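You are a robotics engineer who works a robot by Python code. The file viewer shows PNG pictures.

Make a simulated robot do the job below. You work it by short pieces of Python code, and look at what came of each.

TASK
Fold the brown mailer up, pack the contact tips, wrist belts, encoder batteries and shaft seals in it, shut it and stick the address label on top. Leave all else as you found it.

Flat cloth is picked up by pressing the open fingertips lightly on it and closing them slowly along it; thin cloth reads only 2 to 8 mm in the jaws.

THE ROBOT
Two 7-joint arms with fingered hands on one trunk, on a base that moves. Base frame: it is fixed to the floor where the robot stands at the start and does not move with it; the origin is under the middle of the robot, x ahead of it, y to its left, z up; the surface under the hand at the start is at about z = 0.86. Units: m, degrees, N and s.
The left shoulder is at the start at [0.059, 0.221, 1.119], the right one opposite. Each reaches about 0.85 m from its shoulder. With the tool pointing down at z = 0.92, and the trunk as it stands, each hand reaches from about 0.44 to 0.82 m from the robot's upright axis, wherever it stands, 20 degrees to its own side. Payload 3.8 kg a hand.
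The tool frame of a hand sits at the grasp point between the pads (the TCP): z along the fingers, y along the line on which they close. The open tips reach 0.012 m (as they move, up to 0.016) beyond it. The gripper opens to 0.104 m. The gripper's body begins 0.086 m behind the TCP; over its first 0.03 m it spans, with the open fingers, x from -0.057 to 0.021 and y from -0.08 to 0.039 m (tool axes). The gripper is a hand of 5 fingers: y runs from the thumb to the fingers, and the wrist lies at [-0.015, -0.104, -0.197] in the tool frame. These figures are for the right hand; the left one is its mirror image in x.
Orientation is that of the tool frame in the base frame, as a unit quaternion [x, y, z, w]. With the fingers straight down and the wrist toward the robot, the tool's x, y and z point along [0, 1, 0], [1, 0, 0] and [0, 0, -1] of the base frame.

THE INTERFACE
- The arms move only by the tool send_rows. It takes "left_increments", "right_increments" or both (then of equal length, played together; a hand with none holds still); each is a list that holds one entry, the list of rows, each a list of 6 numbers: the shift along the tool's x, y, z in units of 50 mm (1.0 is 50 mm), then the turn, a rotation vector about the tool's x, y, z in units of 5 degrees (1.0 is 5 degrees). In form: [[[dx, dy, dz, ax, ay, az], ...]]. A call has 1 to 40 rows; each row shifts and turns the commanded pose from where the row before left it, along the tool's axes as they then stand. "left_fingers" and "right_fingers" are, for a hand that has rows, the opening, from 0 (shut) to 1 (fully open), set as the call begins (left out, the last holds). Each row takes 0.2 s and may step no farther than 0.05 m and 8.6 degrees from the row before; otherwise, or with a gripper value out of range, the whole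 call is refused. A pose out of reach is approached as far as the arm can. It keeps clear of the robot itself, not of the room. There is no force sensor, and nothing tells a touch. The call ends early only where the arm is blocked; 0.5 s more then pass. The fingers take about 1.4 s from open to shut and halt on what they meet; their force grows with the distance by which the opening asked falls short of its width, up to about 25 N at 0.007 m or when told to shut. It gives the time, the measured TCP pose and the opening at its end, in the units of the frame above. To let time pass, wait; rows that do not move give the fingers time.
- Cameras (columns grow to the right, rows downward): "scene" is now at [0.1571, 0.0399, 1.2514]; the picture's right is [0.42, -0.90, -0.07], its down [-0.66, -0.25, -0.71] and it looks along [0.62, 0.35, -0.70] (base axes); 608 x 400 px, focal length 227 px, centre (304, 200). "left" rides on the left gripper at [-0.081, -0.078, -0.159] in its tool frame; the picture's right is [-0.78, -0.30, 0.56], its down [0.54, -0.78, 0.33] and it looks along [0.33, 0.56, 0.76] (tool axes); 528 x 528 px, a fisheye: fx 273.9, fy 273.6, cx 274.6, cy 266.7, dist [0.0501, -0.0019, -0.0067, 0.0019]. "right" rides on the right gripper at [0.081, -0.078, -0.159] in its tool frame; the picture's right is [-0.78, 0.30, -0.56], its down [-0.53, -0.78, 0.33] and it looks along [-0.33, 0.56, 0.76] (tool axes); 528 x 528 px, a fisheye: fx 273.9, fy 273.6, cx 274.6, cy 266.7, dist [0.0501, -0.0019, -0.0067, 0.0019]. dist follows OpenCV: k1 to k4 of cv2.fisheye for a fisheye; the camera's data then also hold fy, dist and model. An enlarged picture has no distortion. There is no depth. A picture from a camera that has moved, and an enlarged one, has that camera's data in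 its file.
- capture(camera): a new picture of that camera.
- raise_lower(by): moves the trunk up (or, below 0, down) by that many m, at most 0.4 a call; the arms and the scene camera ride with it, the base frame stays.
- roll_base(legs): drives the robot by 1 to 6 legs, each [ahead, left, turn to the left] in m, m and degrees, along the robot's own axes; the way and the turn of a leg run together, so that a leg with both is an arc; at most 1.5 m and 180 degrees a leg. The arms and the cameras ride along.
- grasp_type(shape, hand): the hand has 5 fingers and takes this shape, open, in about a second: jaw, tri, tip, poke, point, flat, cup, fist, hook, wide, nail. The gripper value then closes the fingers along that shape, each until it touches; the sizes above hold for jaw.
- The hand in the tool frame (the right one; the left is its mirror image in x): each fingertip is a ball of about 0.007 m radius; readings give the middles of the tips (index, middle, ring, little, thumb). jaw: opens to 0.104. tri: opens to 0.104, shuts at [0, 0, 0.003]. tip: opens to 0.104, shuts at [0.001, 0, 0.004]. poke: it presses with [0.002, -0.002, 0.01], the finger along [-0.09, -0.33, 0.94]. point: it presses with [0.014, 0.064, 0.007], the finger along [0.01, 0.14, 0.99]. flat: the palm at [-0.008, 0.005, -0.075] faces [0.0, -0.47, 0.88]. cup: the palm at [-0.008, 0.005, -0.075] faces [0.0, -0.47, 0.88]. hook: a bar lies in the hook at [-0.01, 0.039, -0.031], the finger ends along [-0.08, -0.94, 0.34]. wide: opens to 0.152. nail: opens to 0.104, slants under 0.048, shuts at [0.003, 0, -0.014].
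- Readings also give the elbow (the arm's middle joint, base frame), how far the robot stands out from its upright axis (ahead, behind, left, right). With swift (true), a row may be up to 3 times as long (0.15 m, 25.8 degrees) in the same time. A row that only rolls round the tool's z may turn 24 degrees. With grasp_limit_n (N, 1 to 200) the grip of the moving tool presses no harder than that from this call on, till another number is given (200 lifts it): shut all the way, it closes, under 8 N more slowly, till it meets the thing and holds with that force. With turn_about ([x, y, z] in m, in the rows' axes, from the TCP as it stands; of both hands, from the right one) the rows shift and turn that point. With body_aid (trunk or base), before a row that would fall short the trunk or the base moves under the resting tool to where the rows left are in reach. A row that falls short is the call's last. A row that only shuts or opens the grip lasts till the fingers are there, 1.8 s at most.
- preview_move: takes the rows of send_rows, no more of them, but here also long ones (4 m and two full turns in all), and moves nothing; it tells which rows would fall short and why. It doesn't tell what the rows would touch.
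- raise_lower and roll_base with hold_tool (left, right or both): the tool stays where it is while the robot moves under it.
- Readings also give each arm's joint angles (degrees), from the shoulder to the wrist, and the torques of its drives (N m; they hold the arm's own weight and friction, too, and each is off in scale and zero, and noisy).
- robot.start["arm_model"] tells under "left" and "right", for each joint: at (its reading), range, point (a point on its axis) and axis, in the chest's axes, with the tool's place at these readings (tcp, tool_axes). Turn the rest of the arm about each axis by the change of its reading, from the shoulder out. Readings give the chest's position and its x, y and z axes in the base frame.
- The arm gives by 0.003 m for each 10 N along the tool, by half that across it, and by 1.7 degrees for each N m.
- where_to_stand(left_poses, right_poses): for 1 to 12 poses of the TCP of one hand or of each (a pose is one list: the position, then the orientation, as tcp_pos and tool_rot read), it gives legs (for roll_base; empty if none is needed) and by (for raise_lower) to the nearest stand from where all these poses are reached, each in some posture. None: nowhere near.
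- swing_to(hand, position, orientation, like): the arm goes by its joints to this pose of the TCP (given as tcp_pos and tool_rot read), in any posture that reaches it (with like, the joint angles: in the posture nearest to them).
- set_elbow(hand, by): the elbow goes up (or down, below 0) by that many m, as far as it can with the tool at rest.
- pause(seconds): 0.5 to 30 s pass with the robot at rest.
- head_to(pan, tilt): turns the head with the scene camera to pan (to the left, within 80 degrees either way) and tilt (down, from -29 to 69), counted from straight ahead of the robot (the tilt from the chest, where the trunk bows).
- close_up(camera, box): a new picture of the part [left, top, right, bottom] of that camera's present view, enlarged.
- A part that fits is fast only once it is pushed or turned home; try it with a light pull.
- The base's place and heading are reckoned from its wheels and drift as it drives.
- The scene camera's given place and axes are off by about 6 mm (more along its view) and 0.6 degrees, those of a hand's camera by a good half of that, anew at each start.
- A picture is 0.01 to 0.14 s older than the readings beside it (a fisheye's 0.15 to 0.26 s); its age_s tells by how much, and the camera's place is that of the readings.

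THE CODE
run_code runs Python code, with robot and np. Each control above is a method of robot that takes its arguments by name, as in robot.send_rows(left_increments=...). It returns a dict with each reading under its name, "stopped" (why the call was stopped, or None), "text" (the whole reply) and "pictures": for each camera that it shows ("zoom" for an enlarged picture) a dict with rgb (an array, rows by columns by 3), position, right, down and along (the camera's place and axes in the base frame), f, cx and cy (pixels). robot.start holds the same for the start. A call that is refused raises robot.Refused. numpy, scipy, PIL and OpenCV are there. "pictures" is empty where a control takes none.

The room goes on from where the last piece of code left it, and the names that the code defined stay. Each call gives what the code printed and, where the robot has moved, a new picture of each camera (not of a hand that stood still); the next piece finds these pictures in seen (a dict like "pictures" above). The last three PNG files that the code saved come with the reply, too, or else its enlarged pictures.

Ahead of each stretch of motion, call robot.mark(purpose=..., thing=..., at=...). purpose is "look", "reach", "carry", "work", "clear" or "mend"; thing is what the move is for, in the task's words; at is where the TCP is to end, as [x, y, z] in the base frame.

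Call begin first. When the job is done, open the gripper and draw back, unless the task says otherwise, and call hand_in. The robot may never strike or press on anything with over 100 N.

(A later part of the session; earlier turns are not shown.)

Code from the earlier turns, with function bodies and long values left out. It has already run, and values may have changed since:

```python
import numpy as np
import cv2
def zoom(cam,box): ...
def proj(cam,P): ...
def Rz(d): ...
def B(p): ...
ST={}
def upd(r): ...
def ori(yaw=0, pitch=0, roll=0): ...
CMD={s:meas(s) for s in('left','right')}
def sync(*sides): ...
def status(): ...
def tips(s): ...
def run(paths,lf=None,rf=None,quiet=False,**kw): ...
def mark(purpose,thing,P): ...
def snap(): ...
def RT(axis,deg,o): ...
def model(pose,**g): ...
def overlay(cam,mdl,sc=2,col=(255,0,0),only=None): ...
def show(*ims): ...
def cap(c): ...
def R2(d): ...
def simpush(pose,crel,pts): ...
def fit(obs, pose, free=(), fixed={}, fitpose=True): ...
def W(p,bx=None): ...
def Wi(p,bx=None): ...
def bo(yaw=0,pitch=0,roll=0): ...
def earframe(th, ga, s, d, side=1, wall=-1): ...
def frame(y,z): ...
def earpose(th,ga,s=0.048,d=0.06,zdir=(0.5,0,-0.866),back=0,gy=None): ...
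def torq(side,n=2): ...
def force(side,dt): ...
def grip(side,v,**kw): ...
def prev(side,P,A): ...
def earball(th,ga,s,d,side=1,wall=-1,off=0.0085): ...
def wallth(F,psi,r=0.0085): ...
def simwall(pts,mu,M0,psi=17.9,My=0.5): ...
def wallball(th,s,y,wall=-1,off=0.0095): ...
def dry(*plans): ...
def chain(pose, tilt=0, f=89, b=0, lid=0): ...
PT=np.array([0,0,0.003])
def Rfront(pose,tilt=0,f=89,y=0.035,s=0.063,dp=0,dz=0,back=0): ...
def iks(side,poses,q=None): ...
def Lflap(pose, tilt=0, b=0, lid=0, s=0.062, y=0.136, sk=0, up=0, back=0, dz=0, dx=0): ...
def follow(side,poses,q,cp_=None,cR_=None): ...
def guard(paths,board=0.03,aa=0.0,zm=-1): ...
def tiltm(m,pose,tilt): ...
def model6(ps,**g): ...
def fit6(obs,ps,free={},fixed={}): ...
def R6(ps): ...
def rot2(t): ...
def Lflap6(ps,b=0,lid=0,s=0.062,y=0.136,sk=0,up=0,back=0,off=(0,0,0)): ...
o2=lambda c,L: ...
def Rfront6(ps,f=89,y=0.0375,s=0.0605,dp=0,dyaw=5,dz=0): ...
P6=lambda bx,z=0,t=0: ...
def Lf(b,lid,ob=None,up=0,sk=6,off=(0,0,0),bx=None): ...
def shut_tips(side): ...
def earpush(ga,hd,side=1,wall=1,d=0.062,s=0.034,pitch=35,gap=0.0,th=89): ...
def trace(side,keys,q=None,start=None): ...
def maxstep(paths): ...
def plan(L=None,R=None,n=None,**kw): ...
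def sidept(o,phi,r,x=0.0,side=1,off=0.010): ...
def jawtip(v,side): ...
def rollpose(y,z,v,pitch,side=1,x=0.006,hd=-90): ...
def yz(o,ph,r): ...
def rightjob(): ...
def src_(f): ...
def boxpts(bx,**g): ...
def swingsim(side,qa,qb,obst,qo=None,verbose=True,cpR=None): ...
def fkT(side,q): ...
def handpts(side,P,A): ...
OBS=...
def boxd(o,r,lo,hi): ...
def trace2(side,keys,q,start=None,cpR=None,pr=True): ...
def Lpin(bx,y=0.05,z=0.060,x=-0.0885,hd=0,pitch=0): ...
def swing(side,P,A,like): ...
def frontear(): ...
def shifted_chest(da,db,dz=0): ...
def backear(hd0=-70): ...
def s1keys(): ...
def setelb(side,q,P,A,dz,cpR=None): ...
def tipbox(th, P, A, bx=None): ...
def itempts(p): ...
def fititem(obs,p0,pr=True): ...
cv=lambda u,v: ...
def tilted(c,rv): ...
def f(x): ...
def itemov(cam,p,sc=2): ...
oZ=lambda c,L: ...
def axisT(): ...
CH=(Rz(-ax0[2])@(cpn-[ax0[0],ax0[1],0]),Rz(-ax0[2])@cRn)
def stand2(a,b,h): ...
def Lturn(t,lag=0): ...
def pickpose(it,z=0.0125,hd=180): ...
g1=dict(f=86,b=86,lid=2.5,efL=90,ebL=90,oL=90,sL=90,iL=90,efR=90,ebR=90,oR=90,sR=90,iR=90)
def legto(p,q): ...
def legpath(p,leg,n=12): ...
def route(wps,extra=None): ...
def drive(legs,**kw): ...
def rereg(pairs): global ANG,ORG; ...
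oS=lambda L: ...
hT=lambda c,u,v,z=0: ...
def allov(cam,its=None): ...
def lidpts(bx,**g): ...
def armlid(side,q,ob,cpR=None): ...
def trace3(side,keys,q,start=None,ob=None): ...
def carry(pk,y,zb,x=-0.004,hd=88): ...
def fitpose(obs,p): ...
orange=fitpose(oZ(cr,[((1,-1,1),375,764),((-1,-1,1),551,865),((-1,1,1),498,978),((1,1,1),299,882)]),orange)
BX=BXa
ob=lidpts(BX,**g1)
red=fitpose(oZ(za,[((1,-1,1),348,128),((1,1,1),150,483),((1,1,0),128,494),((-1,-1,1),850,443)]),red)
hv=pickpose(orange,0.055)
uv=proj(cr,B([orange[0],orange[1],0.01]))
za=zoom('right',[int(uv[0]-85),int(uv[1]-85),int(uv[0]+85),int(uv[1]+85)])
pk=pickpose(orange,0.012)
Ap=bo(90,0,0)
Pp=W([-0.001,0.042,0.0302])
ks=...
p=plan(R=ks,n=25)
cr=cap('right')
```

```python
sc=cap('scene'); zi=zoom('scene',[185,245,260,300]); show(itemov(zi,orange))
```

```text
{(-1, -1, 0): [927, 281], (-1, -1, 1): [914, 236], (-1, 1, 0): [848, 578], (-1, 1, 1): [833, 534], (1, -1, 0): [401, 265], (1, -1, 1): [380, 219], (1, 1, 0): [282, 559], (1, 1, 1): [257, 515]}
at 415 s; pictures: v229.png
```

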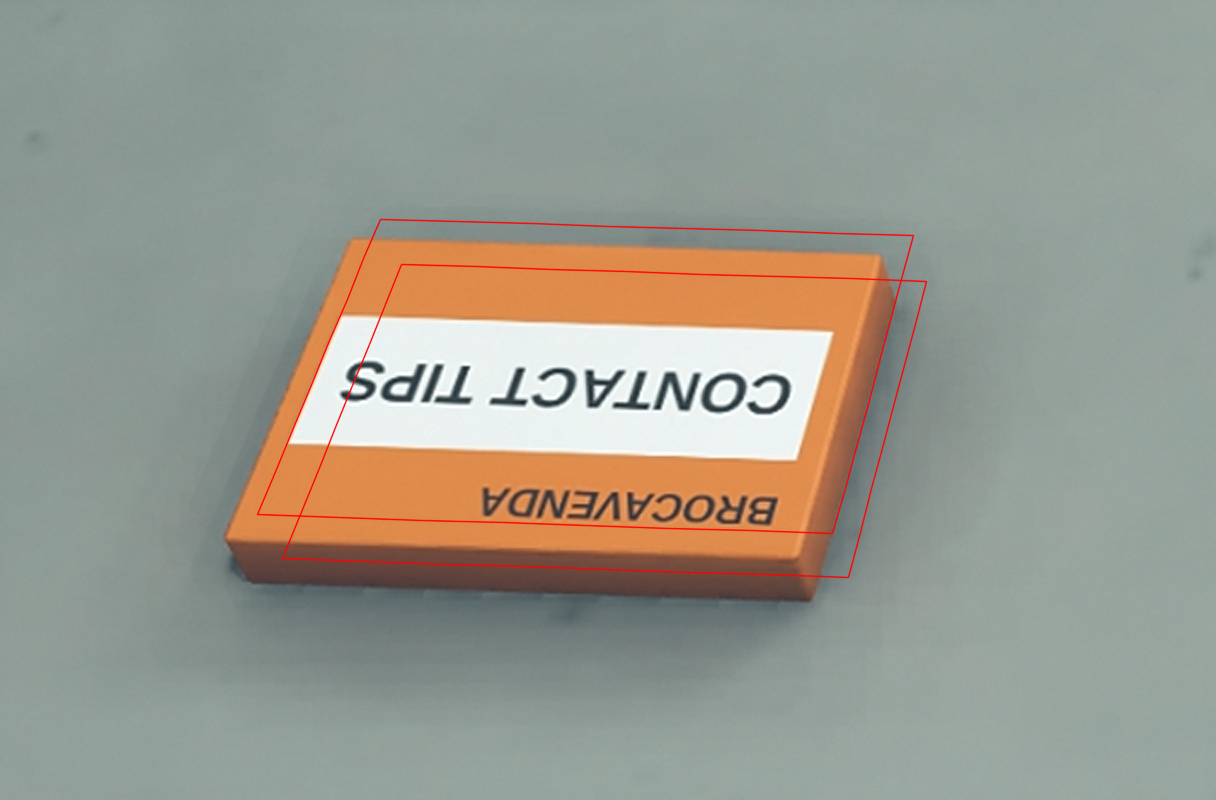

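```python
o_=fitpose(oZ(zi,[((1,-1,1),349,238),((-1,-1,1),882,255),((-1,1,1),799,559),((1,1,1),224,541),((1,1,0),250,583),((-1,1,0),813,601)]),orange)
hv=pickpose(orange,0.05)
ks=[(W([-0.004,0.035,0.10]),Ap),(W([-0.014,-0.02,0.122]),bo(91,0,0)),(W([-0.04,-0.19,0.125]),bo(102,0,0)),(np.array([0.15,-0.42,0.11]),ori(170,0,0)),(hv[0]+[-0.004,0.03,0.022],hv[1]),hv]
p=plan(R=ks,n=23); mark('mend','contact tips',pickpose(orange)[0]); r=run(p,rf=0.70)
cr=cap('right'); uv=proj(cr,B([orange[0],orange[1],0.01])); za=zoom('right',[int(uv[0]-85),int(uv[1]-85),int(uv[0]+85),int(uv[1]+85)]); show(itemov(za,orange))
```

```text
[  0.1815  -0.6549 -96.4211] res [0.3 0.4 0.3 0.5 0.4 0.5]
rows 24 board 0.162 arm-arm 0.04 zmin 0.085 ikerr 0.0001 every row is in reach
left jaw p [ 0.1461 -0.8881  0.1515] ypr [-178.8    7.8    0. ] err mm [-0.9  2.9  0.6] deg 0.2 gap 0.038 q [57.3, 97.7, -57.3, 121.0, 66.2, -44.8, 37.3] elb [ 0.586 -1.008  0.369]
right jaw p [ 0.1755 -0.653   0.05  ] ypr [173.3   0.1   0.1] err mm [-1.9  1.4  0. ] deg 0.3 gap 0.073 q [73.8, -3.6, -87.7, 86.9, 31.9, -95.8, 94.0] elb [ 0.305 -0.323  0.244]
{(-1, -1, 0): [794, 466], (-1, -1, 1): [841, 453], (-1, 1, 0): [704, 780], (-1, 1, 1): [753, 779], (1, -1, 0): [352, 201], (1, -1, 1): [385, 174], (1, 1, 0): [182, 523], (1, 1, 1): [212, 508]}
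at 420 s; pictures: scene, right, v230.png
```

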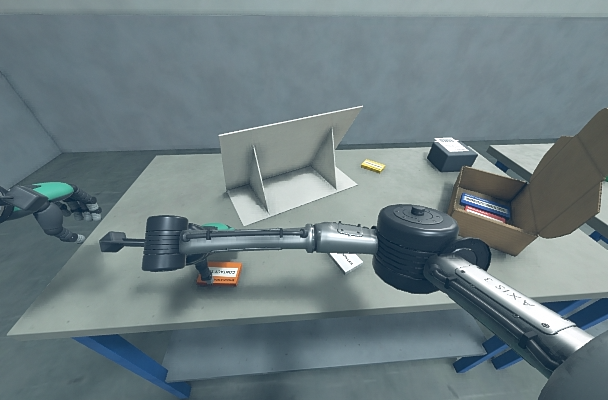

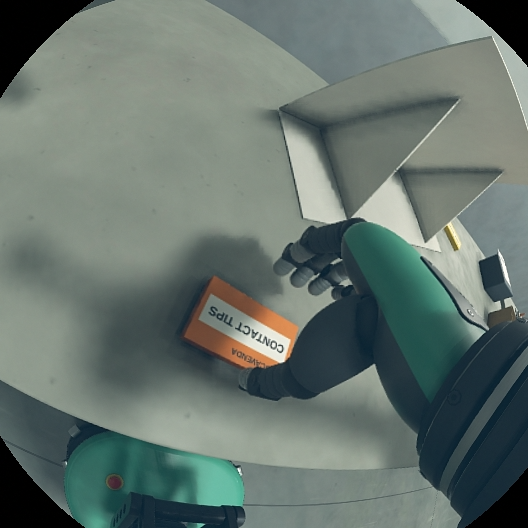

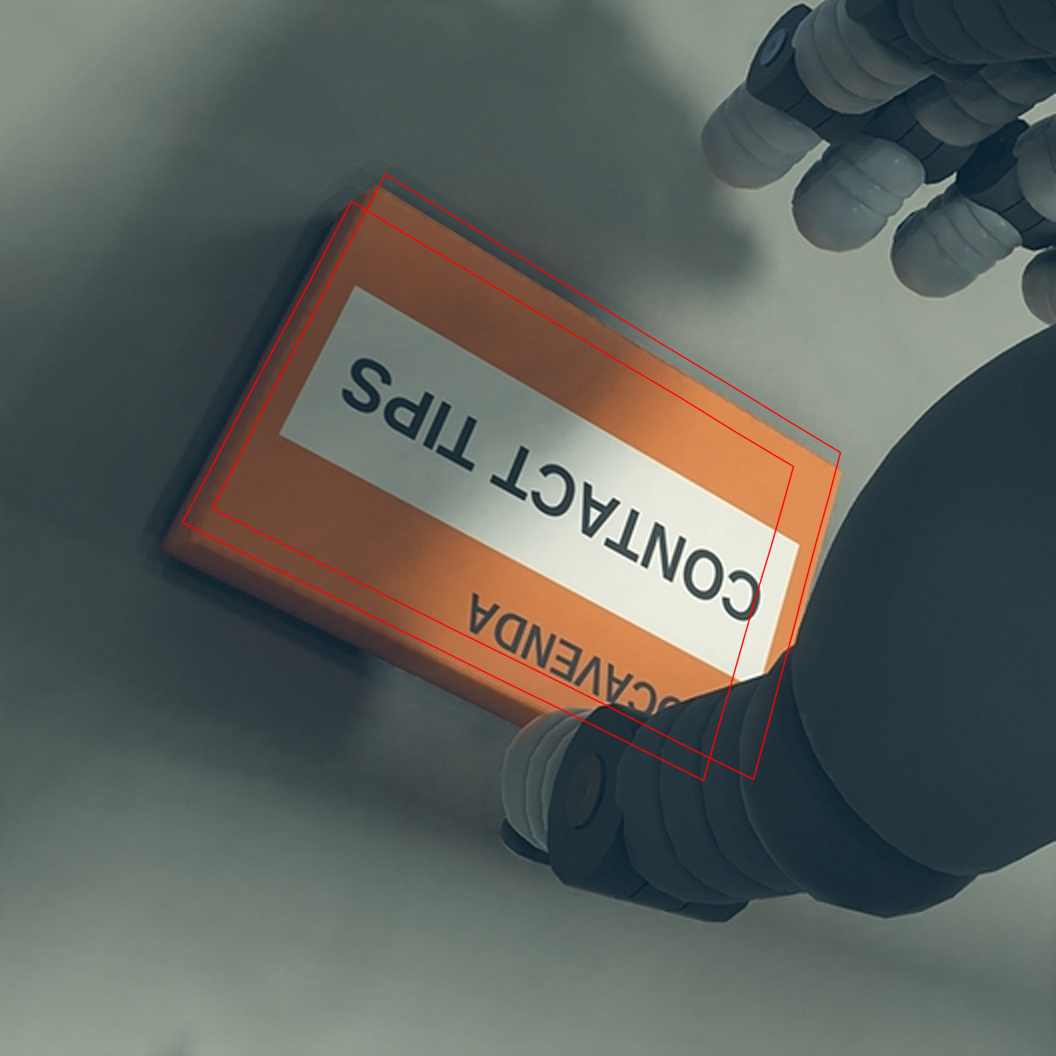

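```python
orange=fitpose(oZ(za,[((1,-1,1),371,186),((-1,-1,1),842,468),((1,1,1),192,534),((1,1,0),162,548)]),np.r_[orange[:4],0.055,0.012])
pk=pickpose(orange,0.0105)
p=plan(R=[pk],n=3); mark('mend','contact tips',pk[0]); run(p,quiet=True)
r=grip('right',0.0,grasp_limit_n=14); upd(robot.pause(seconds=0.5)); status(); print(np.round(tips('right'),4))
mark('carry','contact tips',Pp)
p=plan(R=[(pk[0]+[0,0.001,0.03],pk[1])],n=3); r=run(p); print(np.round(tips('right'),4))
```

```text
[  0.1809  -0.651  -96.6494] res [0.7 1.6 0.2 0.6]
rows 3 board 0.183 arm-arm 0.051 zmin 0.045 ikerr 0.0 every row is in reach
left jaw p [ 0.1465 -0.8883  0.1515] ypr [-179.     8.     0.2] err mm [-0.6  2.7  0.6] deg 0.3 gap 0.038 q [57.3, 97.7, -57.3, 121.0, 66.2, -44.8, 37.3] elb [ 0.587 -1.008  0.365]
right jaw p [ 0.1776 -0.6573  0.011 ] ypr [173.4   0.4   0.3] err mm [-2.8 -2.4  0.5] deg 0.5 gap 0.0541 q [70.4, -4.0, -90.5, 84.3, 28.5, -92.3, 95.4] elb [ 0.318 -0.327  0.226]
[[ 0.1457 -0.6601  0.0069]
 [ 0.1469 -0.6423  0.0074]
 [ 0.1503 -0.6262  0.0112]
 [ 0.1399 -0.6098  0.0229]
 [ 0.2149 -0.6616  0.0077]]
rows 3 board 0.183 arm-arm 0.047 zmin 0.055 ikerr 0.0 every row is in reach
left jaw p [ 0.1461 -0.8886  0.1512] ypr [-178.8    7.8    0.1] err mm [-1.   2.4  0.3] deg 0.3 gap 0.038 q [57.2, 97.6, -57.4, 121.0, 66.0, -44.7, 37.4] elb [ 0.585 -1.008  0.368]
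right jaw p [ 0.1781 -0.6554  0.0384] ypr [173.4   0.3   0.2] err mm [-2.4 -1.4 -2.1] deg 0.3 gap 0.0483 q [72.6, -3.6, -88.6, 86.6, 30.9, -95.0, 94.7] elb [ 0.312 -0.323  0.239]
[[ 0.1475 -0.6583  0.0348]
 [ 0.1492 -0.6415  0.0341]
 [ 0.1516 -0.6245  0.038 ]
 [ 0.1422 -0.6094  0.0507]
 [ 0.2136 -0.66    0.0348]]
at 423 s; pictures: scene, right
```

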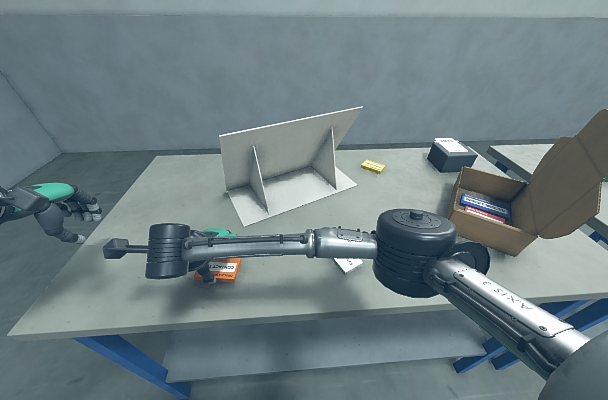

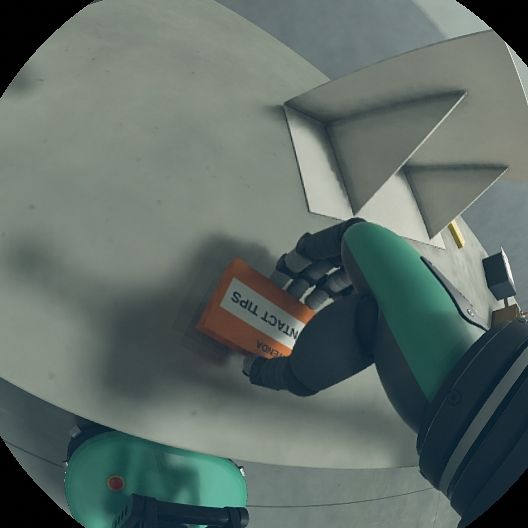

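```python
za=zoom('right',[175,225,335,385]); zi=zoom('scene',[185,235,260,290])
show(cv2.resize(za['rgb'],None,fx=2,fy=2,interpolation=cv2.INTER_CUBIC),cv2.resize(zi['rgb'],None,fx=2,fy=2,interpolation=cv2.INTER_CUBIC))
```

```text
at 423 s; pictures: v231.png, v232.png
```

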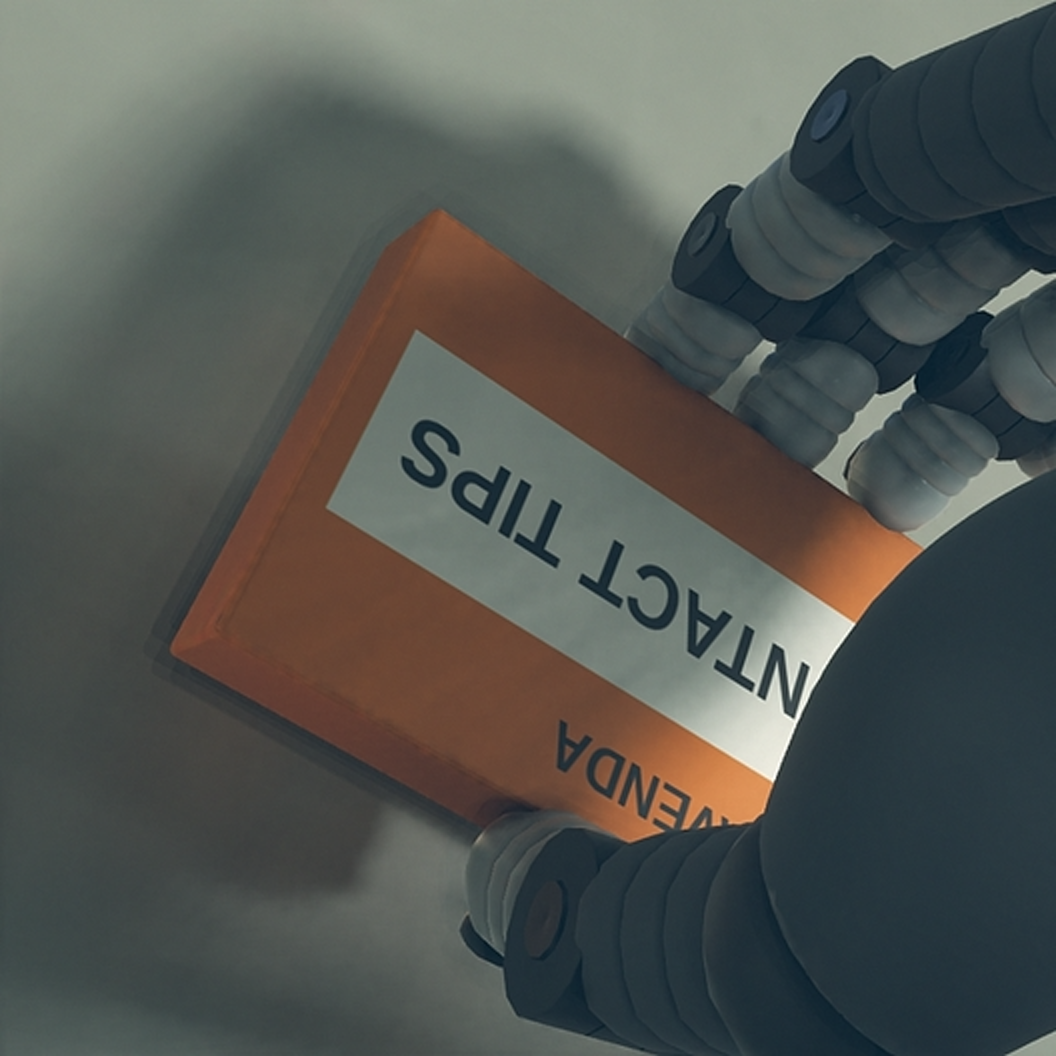

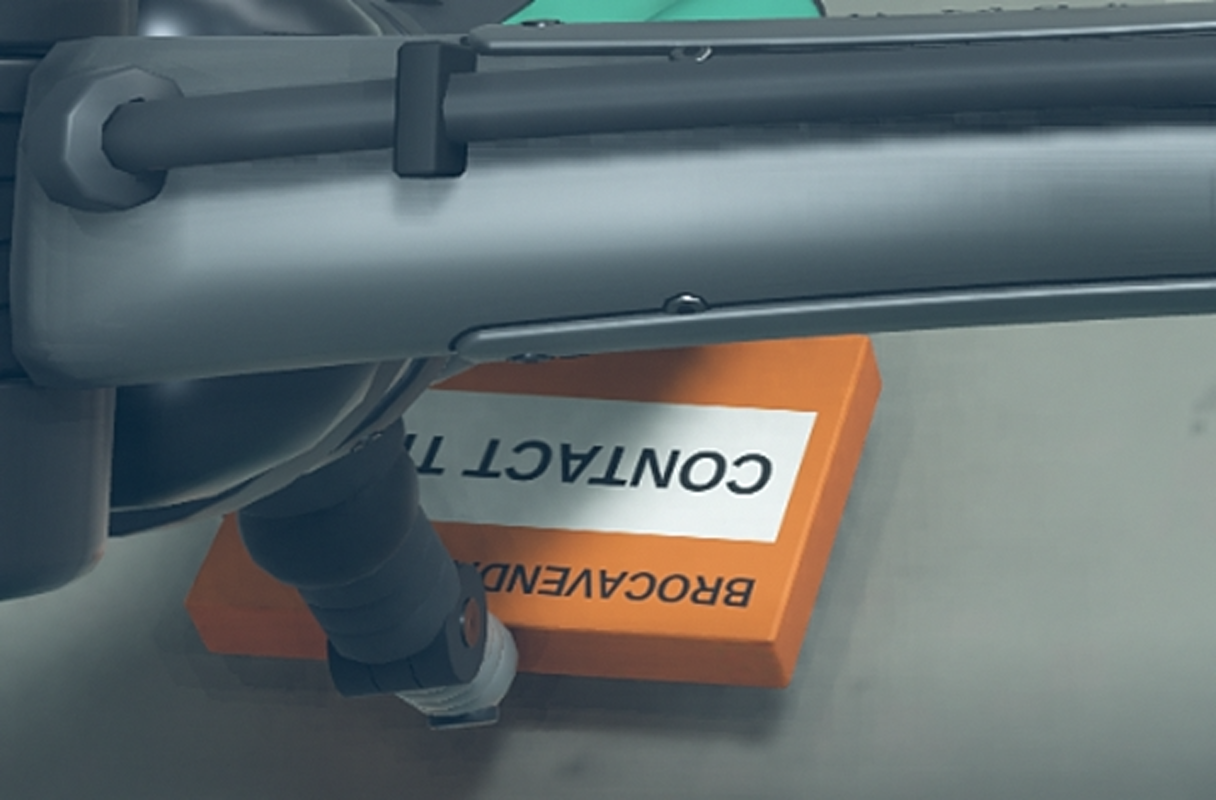

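```python
ks=[(pk[0]+[-0.006,0.05,0.075],pk[1]),(np.array([0.145,-0.38,0.115]),ori(168,0,0)),(W([-0.035,-0.17,0.128]),bo(97,0,0)),(W([-0.008,0.028,0.118]),Ap),(W([0.0,0.042,0.06]),Ap)]
p=plan(R=ks,n=26); mark('carry','contact tips',Pp); r=run(p)
cr=cap('right'); show(overlay(cr,model(BX,**g1),only=['base','f','b','lid','oL','oR']))
```

```text
rows 26 board 0.162 arm-arm 0.042 zmin 0.095 ikerr 0.0 every row is in reach
left jaw p [ 0.1462 -0.8882  0.1518] ypr [-178.8    7.8    0.1] err mm [-0.8  2.8  0.9] deg 0.3 gap 0.038 q [57.2, 97.6, -57.4, 121.0, 66.0, -44.7, 37.4] elb [ 0.585 -1.008  0.368]
right jaw p [0.0007 0.1296 0.0573] ypr [141.8   0.1  -0.1] err mm [ 1.2  0.3 -2.7] deg 0.2 gap 0.0477 q [75.0, 53.8, -67.7, 36.4, 62.9, -49.9, 25.8] elb [ 0.392 -0.056  0.292]
at 429 s; pictures: scene, right, v233.png
```

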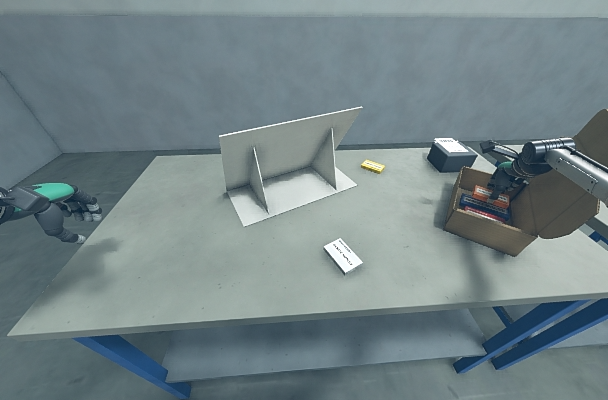

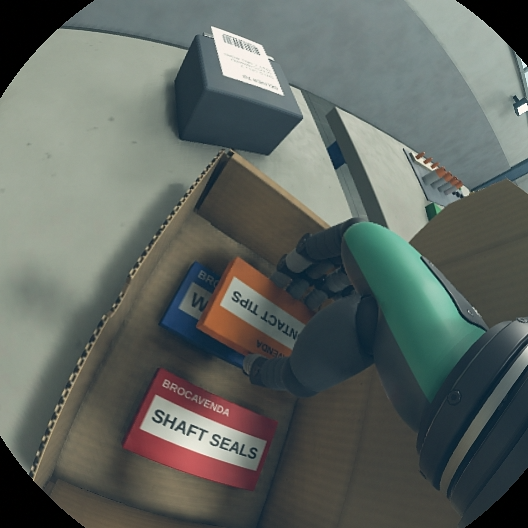

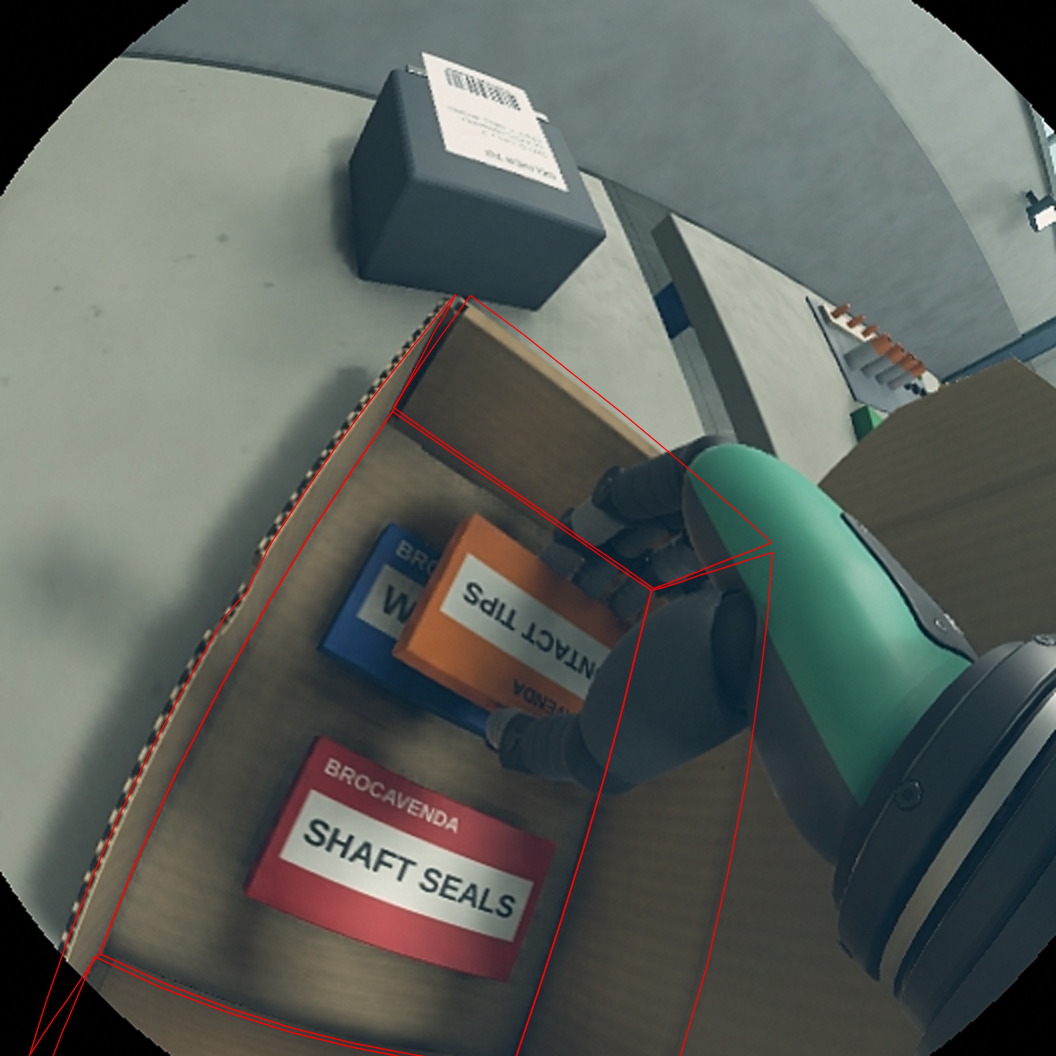

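```python
Pp=W([0.0,0.041,0.0293])
p=plan(R=[(Pp,Ap)],n=3); run(p)
ax=axisT(); rel=lambda x,y,z,yw,pt:(np.array([ax[0],ax[1],0])+Rz(ax[2])@np.array([x,y,z]),ori(ax[2]+yw,pt,0))
Rt=rel(0.46,-0.17,0.15,12,8)
mark('clear','contact tips',Rt[0])
grip('right',0.69)
ks=[(W([-0.002,0.04,0.075]),Ap),(W([-0.012,0.0,0.122]),bo(91,0,0))]
p=plan(R=ks,n=4); run(p,quiet=True)
CR_in=cap('right')
ks=[(W([-0.04,-0.17,0.135]),bo(102,2,0)),Rt]
trace3('right',ks,np.array(ST['right_joint angles']),ob=ob)
p=plan(R=ks,n=12); r=run(p,grasp_limit_n=200)
show(overlay(CR_in,model(BX,**g1),only=['base']))
```

```text
rows 3 board 0.302 arm-arm 0.342 zmin 0.064 ikerr 0.0 every row is in reach
left jaw p [ 0.1454 -0.8903  0.1521] ypr [-178.8    7.9    0.1] err mm [-1.7  0.7  1.2] deg 0.2 gap 0.038 q [57.2, 97.6, -57.5, 120.9, 65.9, -44.7, 37.4] elb [ 0.585 -1.008  0.368]
right jaw p [0.0014 0.1292 0.029 ] ypr [141.8   0.3  -0. ] err mm [ 1.1  0.4 -0.3] deg 0.3 gap 0.048 q [72.3, 51.7, -67.0, 33.1, 63.2, -46.4, 25.2] elb [ 0.383 -0.06   0.283]
rows 4 board 0.288 arm-arm 0.342 zmin 0.088 ikerr 0.0001 every row is in reach
[ 0.142 -0.033  0.135] [68, 94, -67, 114, 58, -61, 57] elb [0.56 0.02 0.35] {'lid': 0.045, 'brd': 0.29, 'aa': 0.342, 'table': 0.16, '-err': -0.0}
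[ 0.152 -0.327  0.15 ] [70, 70, -67, 133, 48, -66, 55] elb [ 0.46 -0.01  0.31] {'lid': 0.129, 'brd': 0.244, 'aa': 0.342, 'table': 0.173, '-err': -0.0}
rows 12 board 0.244 arm-arm 0.342 zmin 0.159 ikerr 0.0001 every row is in reach
left jaw p [ 0.1463 -0.8893  0.151 ] ypr [-178.8    7.9    0.1] err mm [-0.8  1.7  0.1] deg 0.2 gap 0.038 q [56.4, 97.6, -56.8, 120.9, 65.9, -44.6, 37.5] elb [ 0.587 -1.009  0.368]
right jaw p [ 0.149  -0.3266  0.1481] ypr [-167.4    7.7   -0.3] err mm [-2.8 -0.1 -1.9] deg 0.5 gap 0.0727 q [72.3, 69.6, -70.2, 132.3, 47.9, -66.1, 55.4] elb [ 0.458 -0.012  0.309]
at 436 s; pictures: scene, right, v234.png
```

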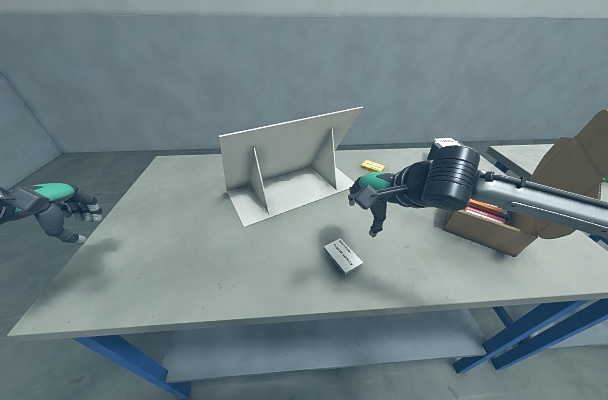

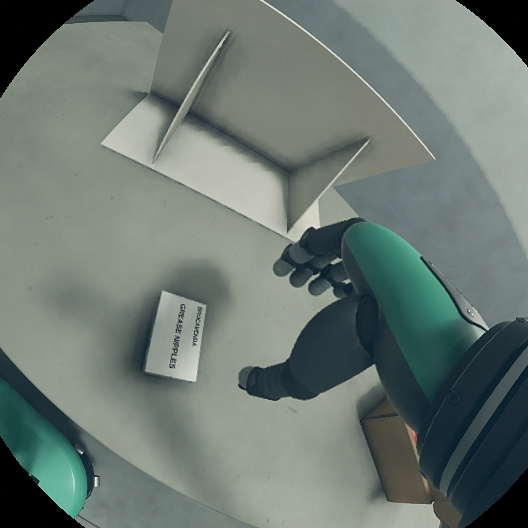

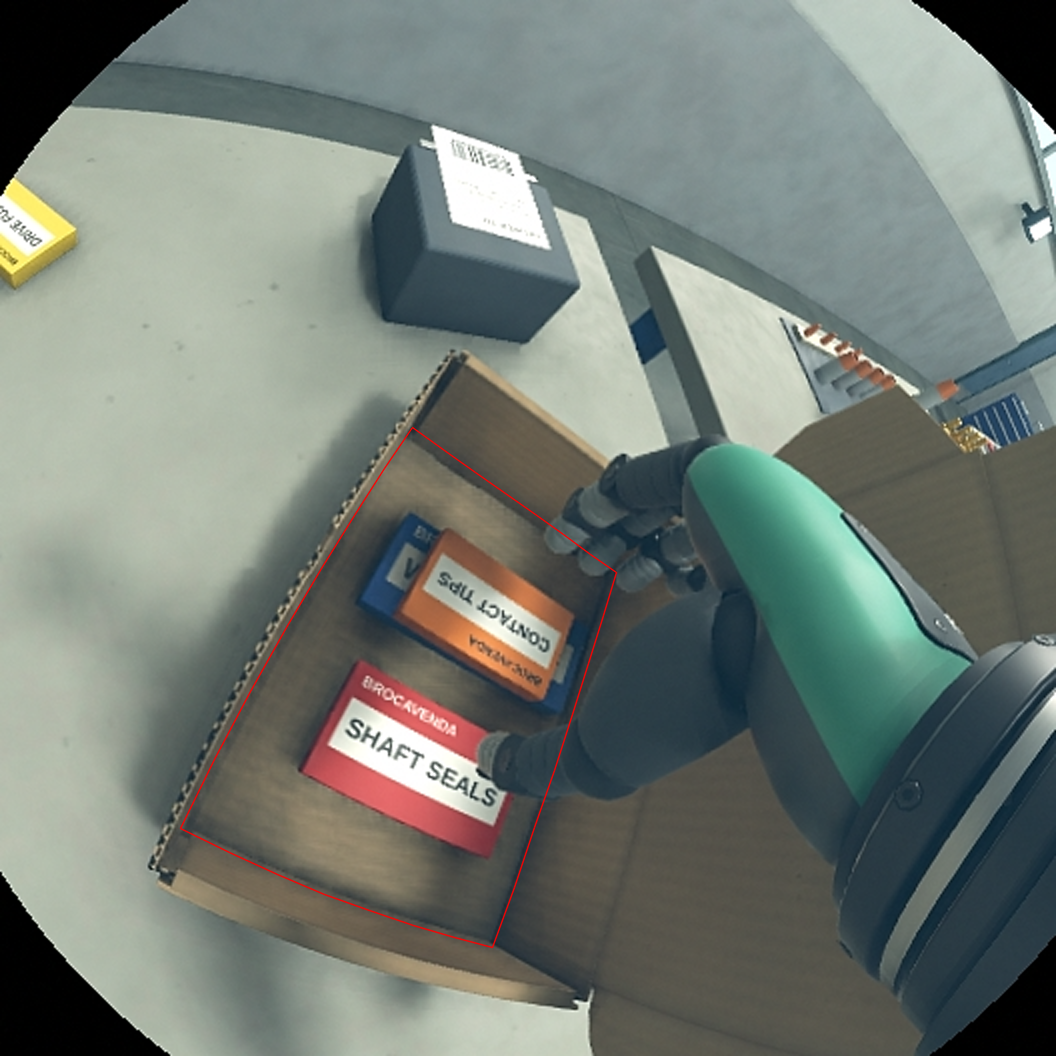

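```python
import inspect
print(axisT(),BX,g1)
```

```text
[   0.6137   -0.4912 -179.3403] (np.float64(0.032549200266990326), np.float64(0.1034872077353414), np.float64(51.9791258102275)) {'f': 86, 'b': 86, 'lid': 2.5, 'efL': 90, 'ebL': 90, 'oL': 90, 'sL': 90, 'iL': 90, 'efR': 90, 'ebR': 90, 'oR': 90, 'sR': 90, 'iR': 90}
at 436 s; pictures: none, as the robot has not moved
```

```python
print(OBS, CH, PT)
c=cap('scene'); show(overlay(c,model(BX,**g1),only=['lid','t','dL','dR','f','b','oL','oR']))
```

```text
{'printer': ([-0.315, 0.098, 0], [-0.208, 0.22, 0.076]), 'green': ([-0.34, 0, 0], [-0.255, 0.05, 0.025]), 'yellow': ([-0.3, -0.205, 0], [-0.21, -0.115, 0.025])} (array([-0.0041, -0.0027,  0.3488]), array([[ 0.9966,  0.0013,  0.0824],
       [-0.0013,  1.0001, -0.0004],
       [-0.0824,  0.0003,  0.9966]])) [0.    0.    0.003]
at 436 s; pictures: v235.png
```

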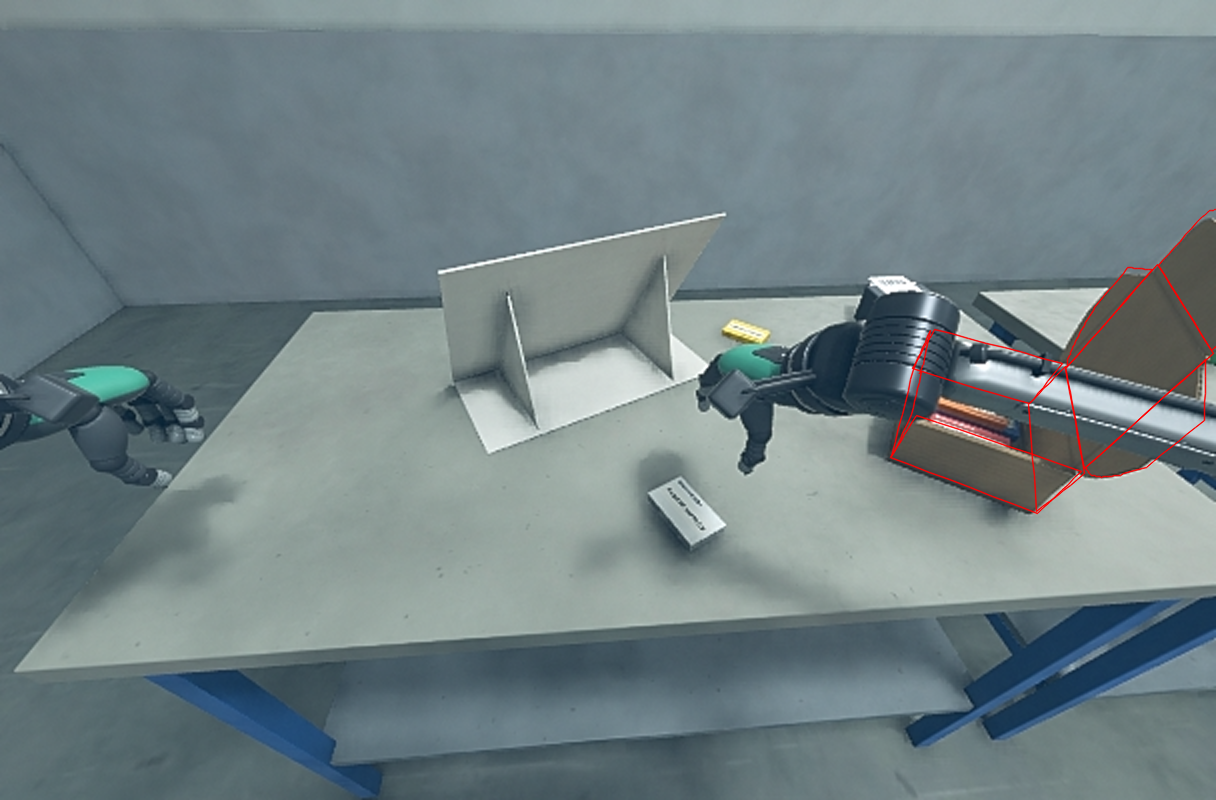

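```python
legs=route([(0.73,-0.93,174-360),(0.27,-1.52,115-360),(-0.25,-1.56,80-360),(-0.90,-0.95,-360),(-0.88,0.15,-360)])
status()
```

```text
[   0.73   -0.93 -186.  ] leg [-0.14  0.43 -6.66] {'brd': 0.21, 'box': 0.2, 'printer': 0.53, 'leg': 0.5, 'edge': 0.35}
[   0.27   -1.52 -245.  ] leg [  0.03   0.78 -59.  ] {'brd': 0.25, 'box': 0.63, 'printer': 0.91, 'leg': 0.47, 'edge': 0.39}
[  -0.25   -1.56 -280.  ] leg [  0.03   0.53 -35.  ] {'brd': 0.4, 'box': 0.94, 'printer': 1.12, 'leg': 0.57, 'edge': 0.5}
[  -0.9    -0.95 -360.  ] leg [ -0.11   0.96 -80.  ] {'brd': 0.21, 'box': 0.66, 'printer': 0.61, 'leg': 0.52, 'edge': 0.43}
[  -0.88    0.15 -360.  ] leg [0.02 1.1  0.  ] {'brd': 0.11, 'box': 0.27, 'printer': 0.09, 'leg': 0.54, 'edge': 0.47}
left jaw p [ 0.1463 -0.8893  0.151 ] ypr [-178.8    7.9    0.1] err mm [-0.8  1.7  0.1] deg 0.2 gap 0.038 q [56.4, 97.6, -56.8, 120.9, 65.9, -44.6, 37.5] elb [ 0.587 -1.009  0.368]
right jaw p [ 0.149  -0.3266  0.1481] ypr [-167.4    7.7   -0.3] err mm [-2.8 -0.1 -1.9] deg 0.5 gap 0.0727 q [72.3, 69.6, -70.2, 132.3, 47.9, -66.1, 55.4] elb [ 0.458 -0.012  0.309]
at 436 s; pictures: none, as the robot has not moved
```

```python
mark('reach','brown mailer',np.array([-0.44,-1.12,0.15]))
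r=drive(legs[:4])
c=cap('scene'); show(cv2.resize(c['rgb'],None,fx=2,fy=2,interpolation=cv2.INTER_CUBIC))
```

```text
stopped None axis [-0.948 -1.024  5.26 ]
left jaw p [-0.5097 -0.588   0.1502] ypr [6.2 7.8 0.1] err mm [ 5.5  0.2 -0.7] deg 0.4 gap 0.038 q [56.4, 97.6, -56.8, 120.9, 66.0, -44.6, 37.4] elb [-0.96  -0.509  0.37 ]
right jaw p [-0.4654 -1.1485  0.1483] ypr [17.5  8.2 -0.1] err mm [ 9.3  2.8 -1.7] deg 0.3 gap 0.0727 q [72.0, 69.9, -70.1, 132.6, 47.3, -65.7, 55.8] elb [-0.745 -1.493  0.308]
at 453 s; pictures: scene, right, left, v236.png
```

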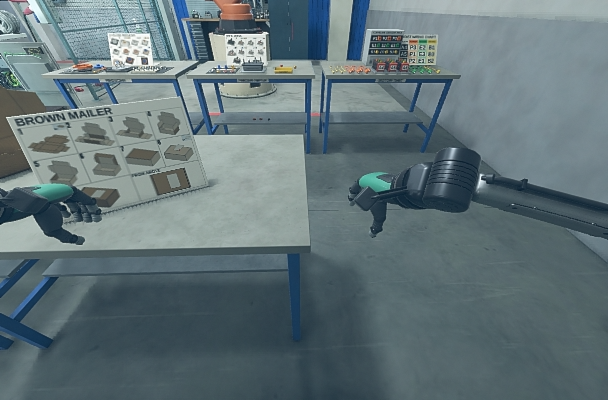

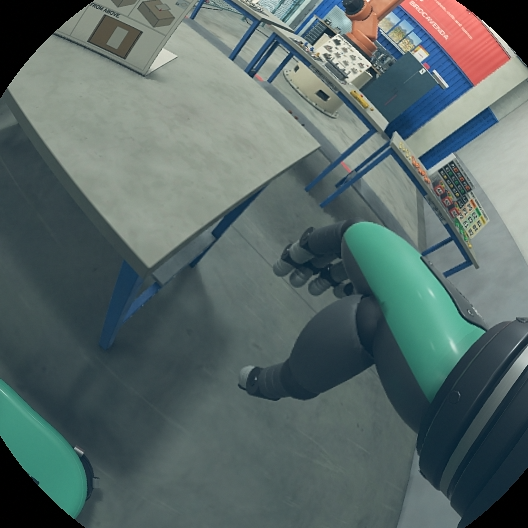

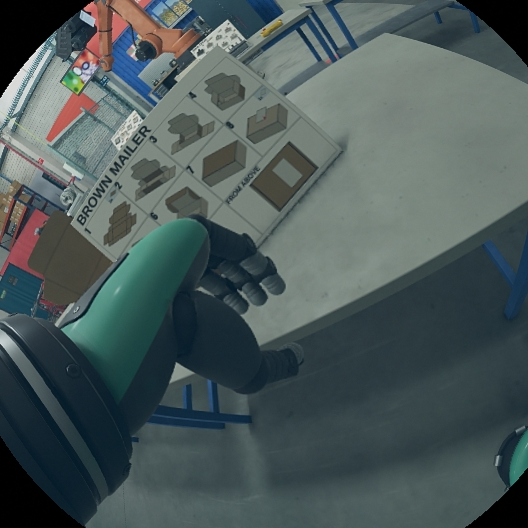

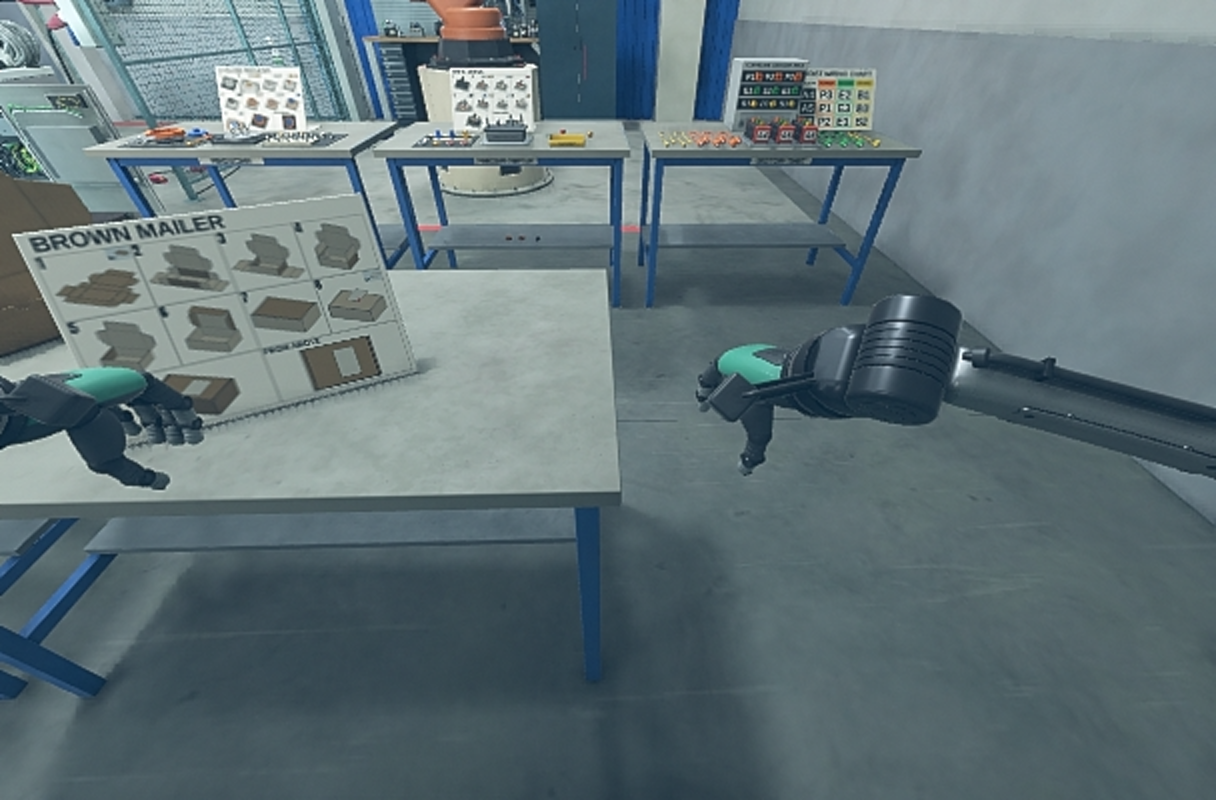

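```python
pts=[(hT(c,621,491),(-0.409,-1.038)),(hT(c,606,269),(0.283,-1.038)),(hT(c,418,372),(-0.142,-0.698))]
for p in pts: print(p)
print(hT(c,0,506))
z=zoom('scene',[20,95,220,227]); show(z['rgb'])
z2=zoom('left',[160,90,340,270]); show(z2['rgb'])
```

```text
(array([-0.4343, -1.0373,  0.    ]), (-0.409, -1.038))
(array([ 0.2506, -1.0112,  0.    ]), (0.283, -1.038))
(array([-0.1774, -0.6836,  0.    ]), (-0.142, -0.698))
[-0.4679 -0.244   0.    ]
at 453 s; pictures: v237.png, v238.png
```

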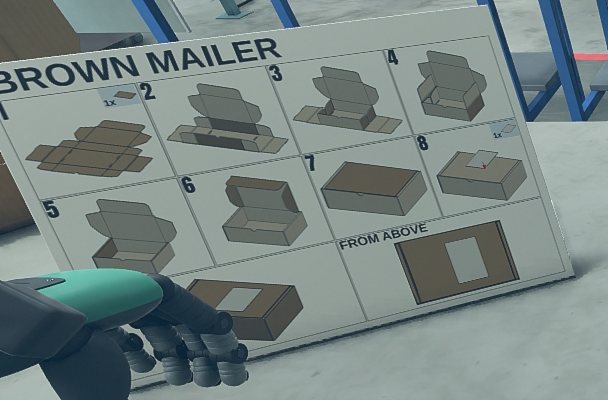

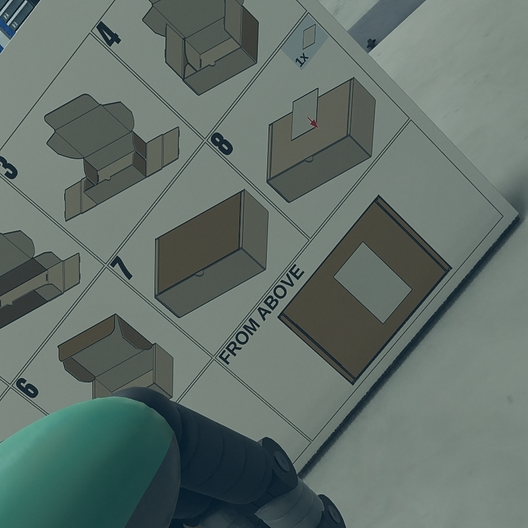

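```python
rereg(pts); sync()
print(axisT())
legs=route([(-0.89,-0.2,0),(-0.86,0.15,0)])
legs=route([(-0.87,0.15,0)])
```

```text
rot -1.88 res mm [[2.0, -3.0], [-5.0, 1.0], [3.0, 2.0]]
axis [-0.921 -1.011  3.381]
[-0.9206 -1.0109  3.3806]
[-0.89 -0.2   0.  ] leg [ 0.05  0.81 -3.38] {'brd': 0.13, 'box': 0.27, 'printer': 0.09, 'leg': 0.57, 'edge': 0.48}
[-0.86  0.15  0.  ] leg [0.03 0.35 0.  ] {'brd': 0.11, 'box': 0.25, 'printer': 0.09, 'leg': 0.52, 'edge': 0.45}
[-0.87  0.15  0.  ] leg [ 0.08  1.16 -3.38] {'brd': 0.11, 'box': 0.26, 'printer': 0.1, 'leg': 0.53, 'edge': 0.46}
at 453 s; pictures: none, as the robot has not moved
```

```python
mark('reach','brown mailer',np.array([-0.41,-0.02,0.15]))
r=drive(legs)
c=cap('scene'); show(overlay(c,model(BX,**g1),only=['lid','t','dL','dR','f','b','oL','oR']))
```

```text
stopped None axis [-0.882  0.167  1.381]
left jaw p [-0.426   0.5687  0.1522] ypr [2.3 7.9 0.3] err mm [-10.6  -3.3   2. ] deg 0.2 gap 0.038 q [56.4, 97.6, -56.8, 120.9, 65.9, -44.6, 37.5] elb [-0.869  0.679  0.371]
right jaw p [-0.4187  0.0055  0.1485] ypr [13.7  8.2  0. ] err mm [-9.6 -4.3  0.2] deg 0.1 gap 0.0727 q [72.0, 69.9, -70.1, 132.6, 47.3, -65.7, 55.8] elb [-0.721 -0.318  0.311]
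at 459 s; pictures: scene, right, left, v239.png
```

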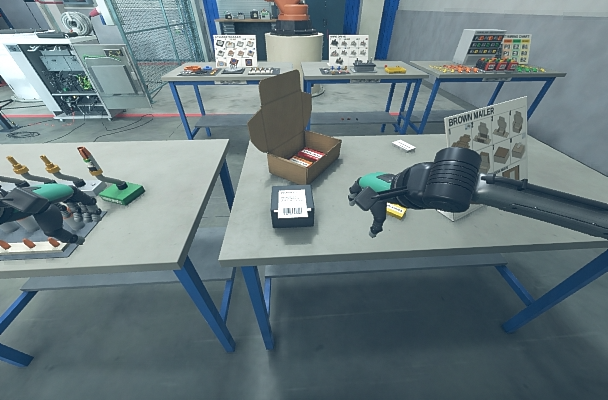

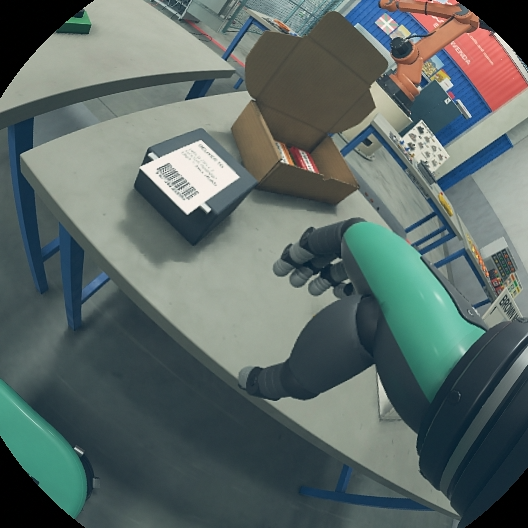

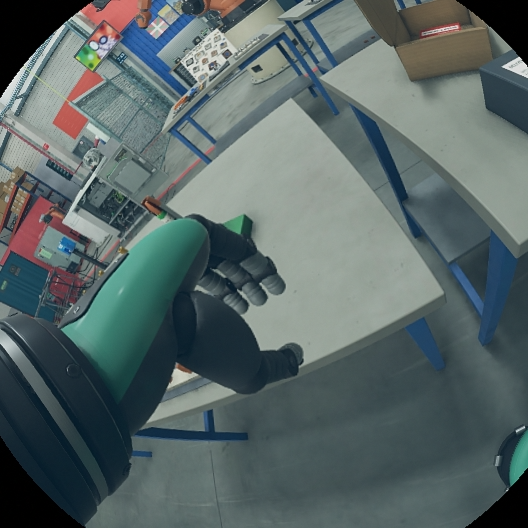

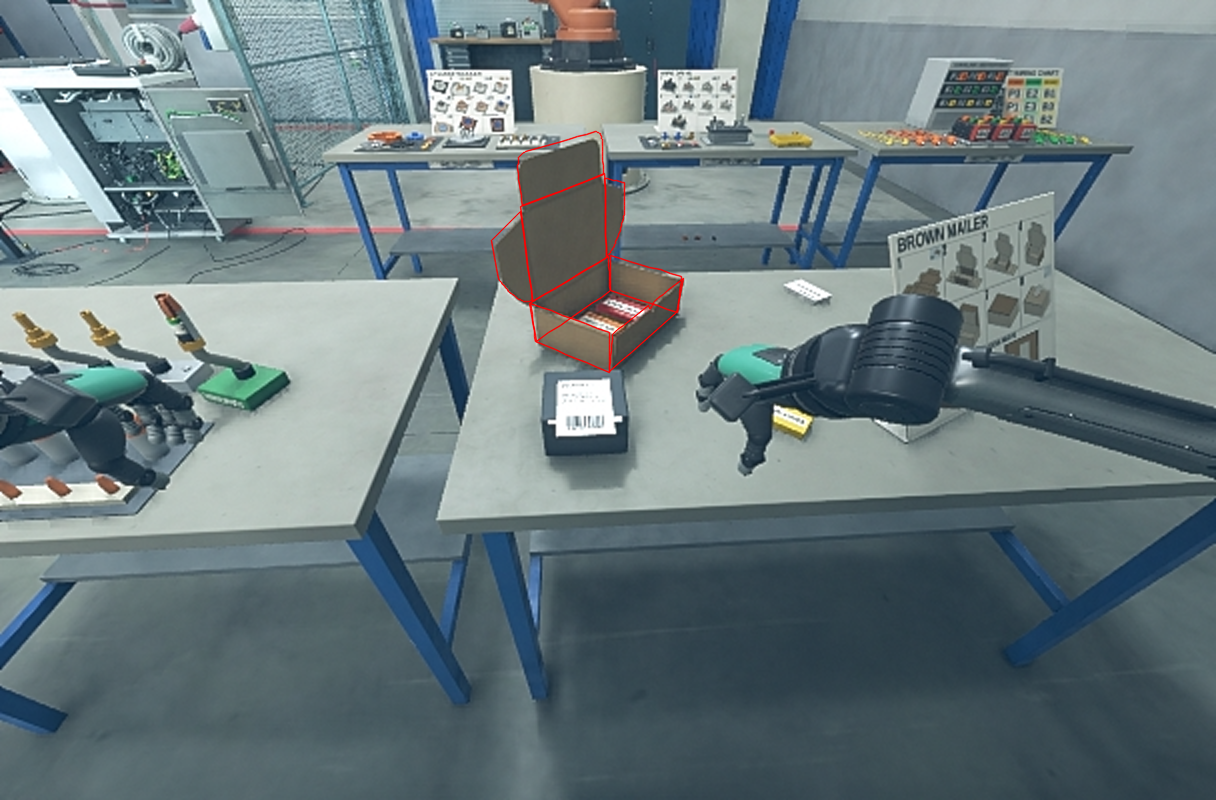

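```python
pts=[(hT(c,439,520),(-0.409,0.351)),(hT(c,906,443),(-0.318,-0.321)),(hT(c,1054,268),(0.283,-1.038))]
for p in pts: print(p)
cr=cap('right'); cl=cap('left')
print('right cam corner',hT(cr,19*2,157*2))
zs=zoom('scene',[255,175,331,235]); zr=zoom('right',[125,115,265,255])
ZL_s,ZL_r=zs,zr
show(cv2.resize(zs['rgb'],None,fx=2,fy=2,interpolation=cv2.INTER_CUBIC),cv2.resize(zr['rgb'],None,fx=2,fy=2,interpolation=cv2.INTER_CUBIC))
```

```text
(array([-0.412 ,  0.3471,  0.    ]), (-0.409, 0.351))
(array([-0.3147, -0.3172,  0.    ]), (-0.318, -0.321))
(array([ 0.2584, -1.0361,  0.    ]), (0.283, -1.038))
right cam corner [-0.4099  0.345   0.    ]
at 459 s; pictures: v240.png, v241.png
```

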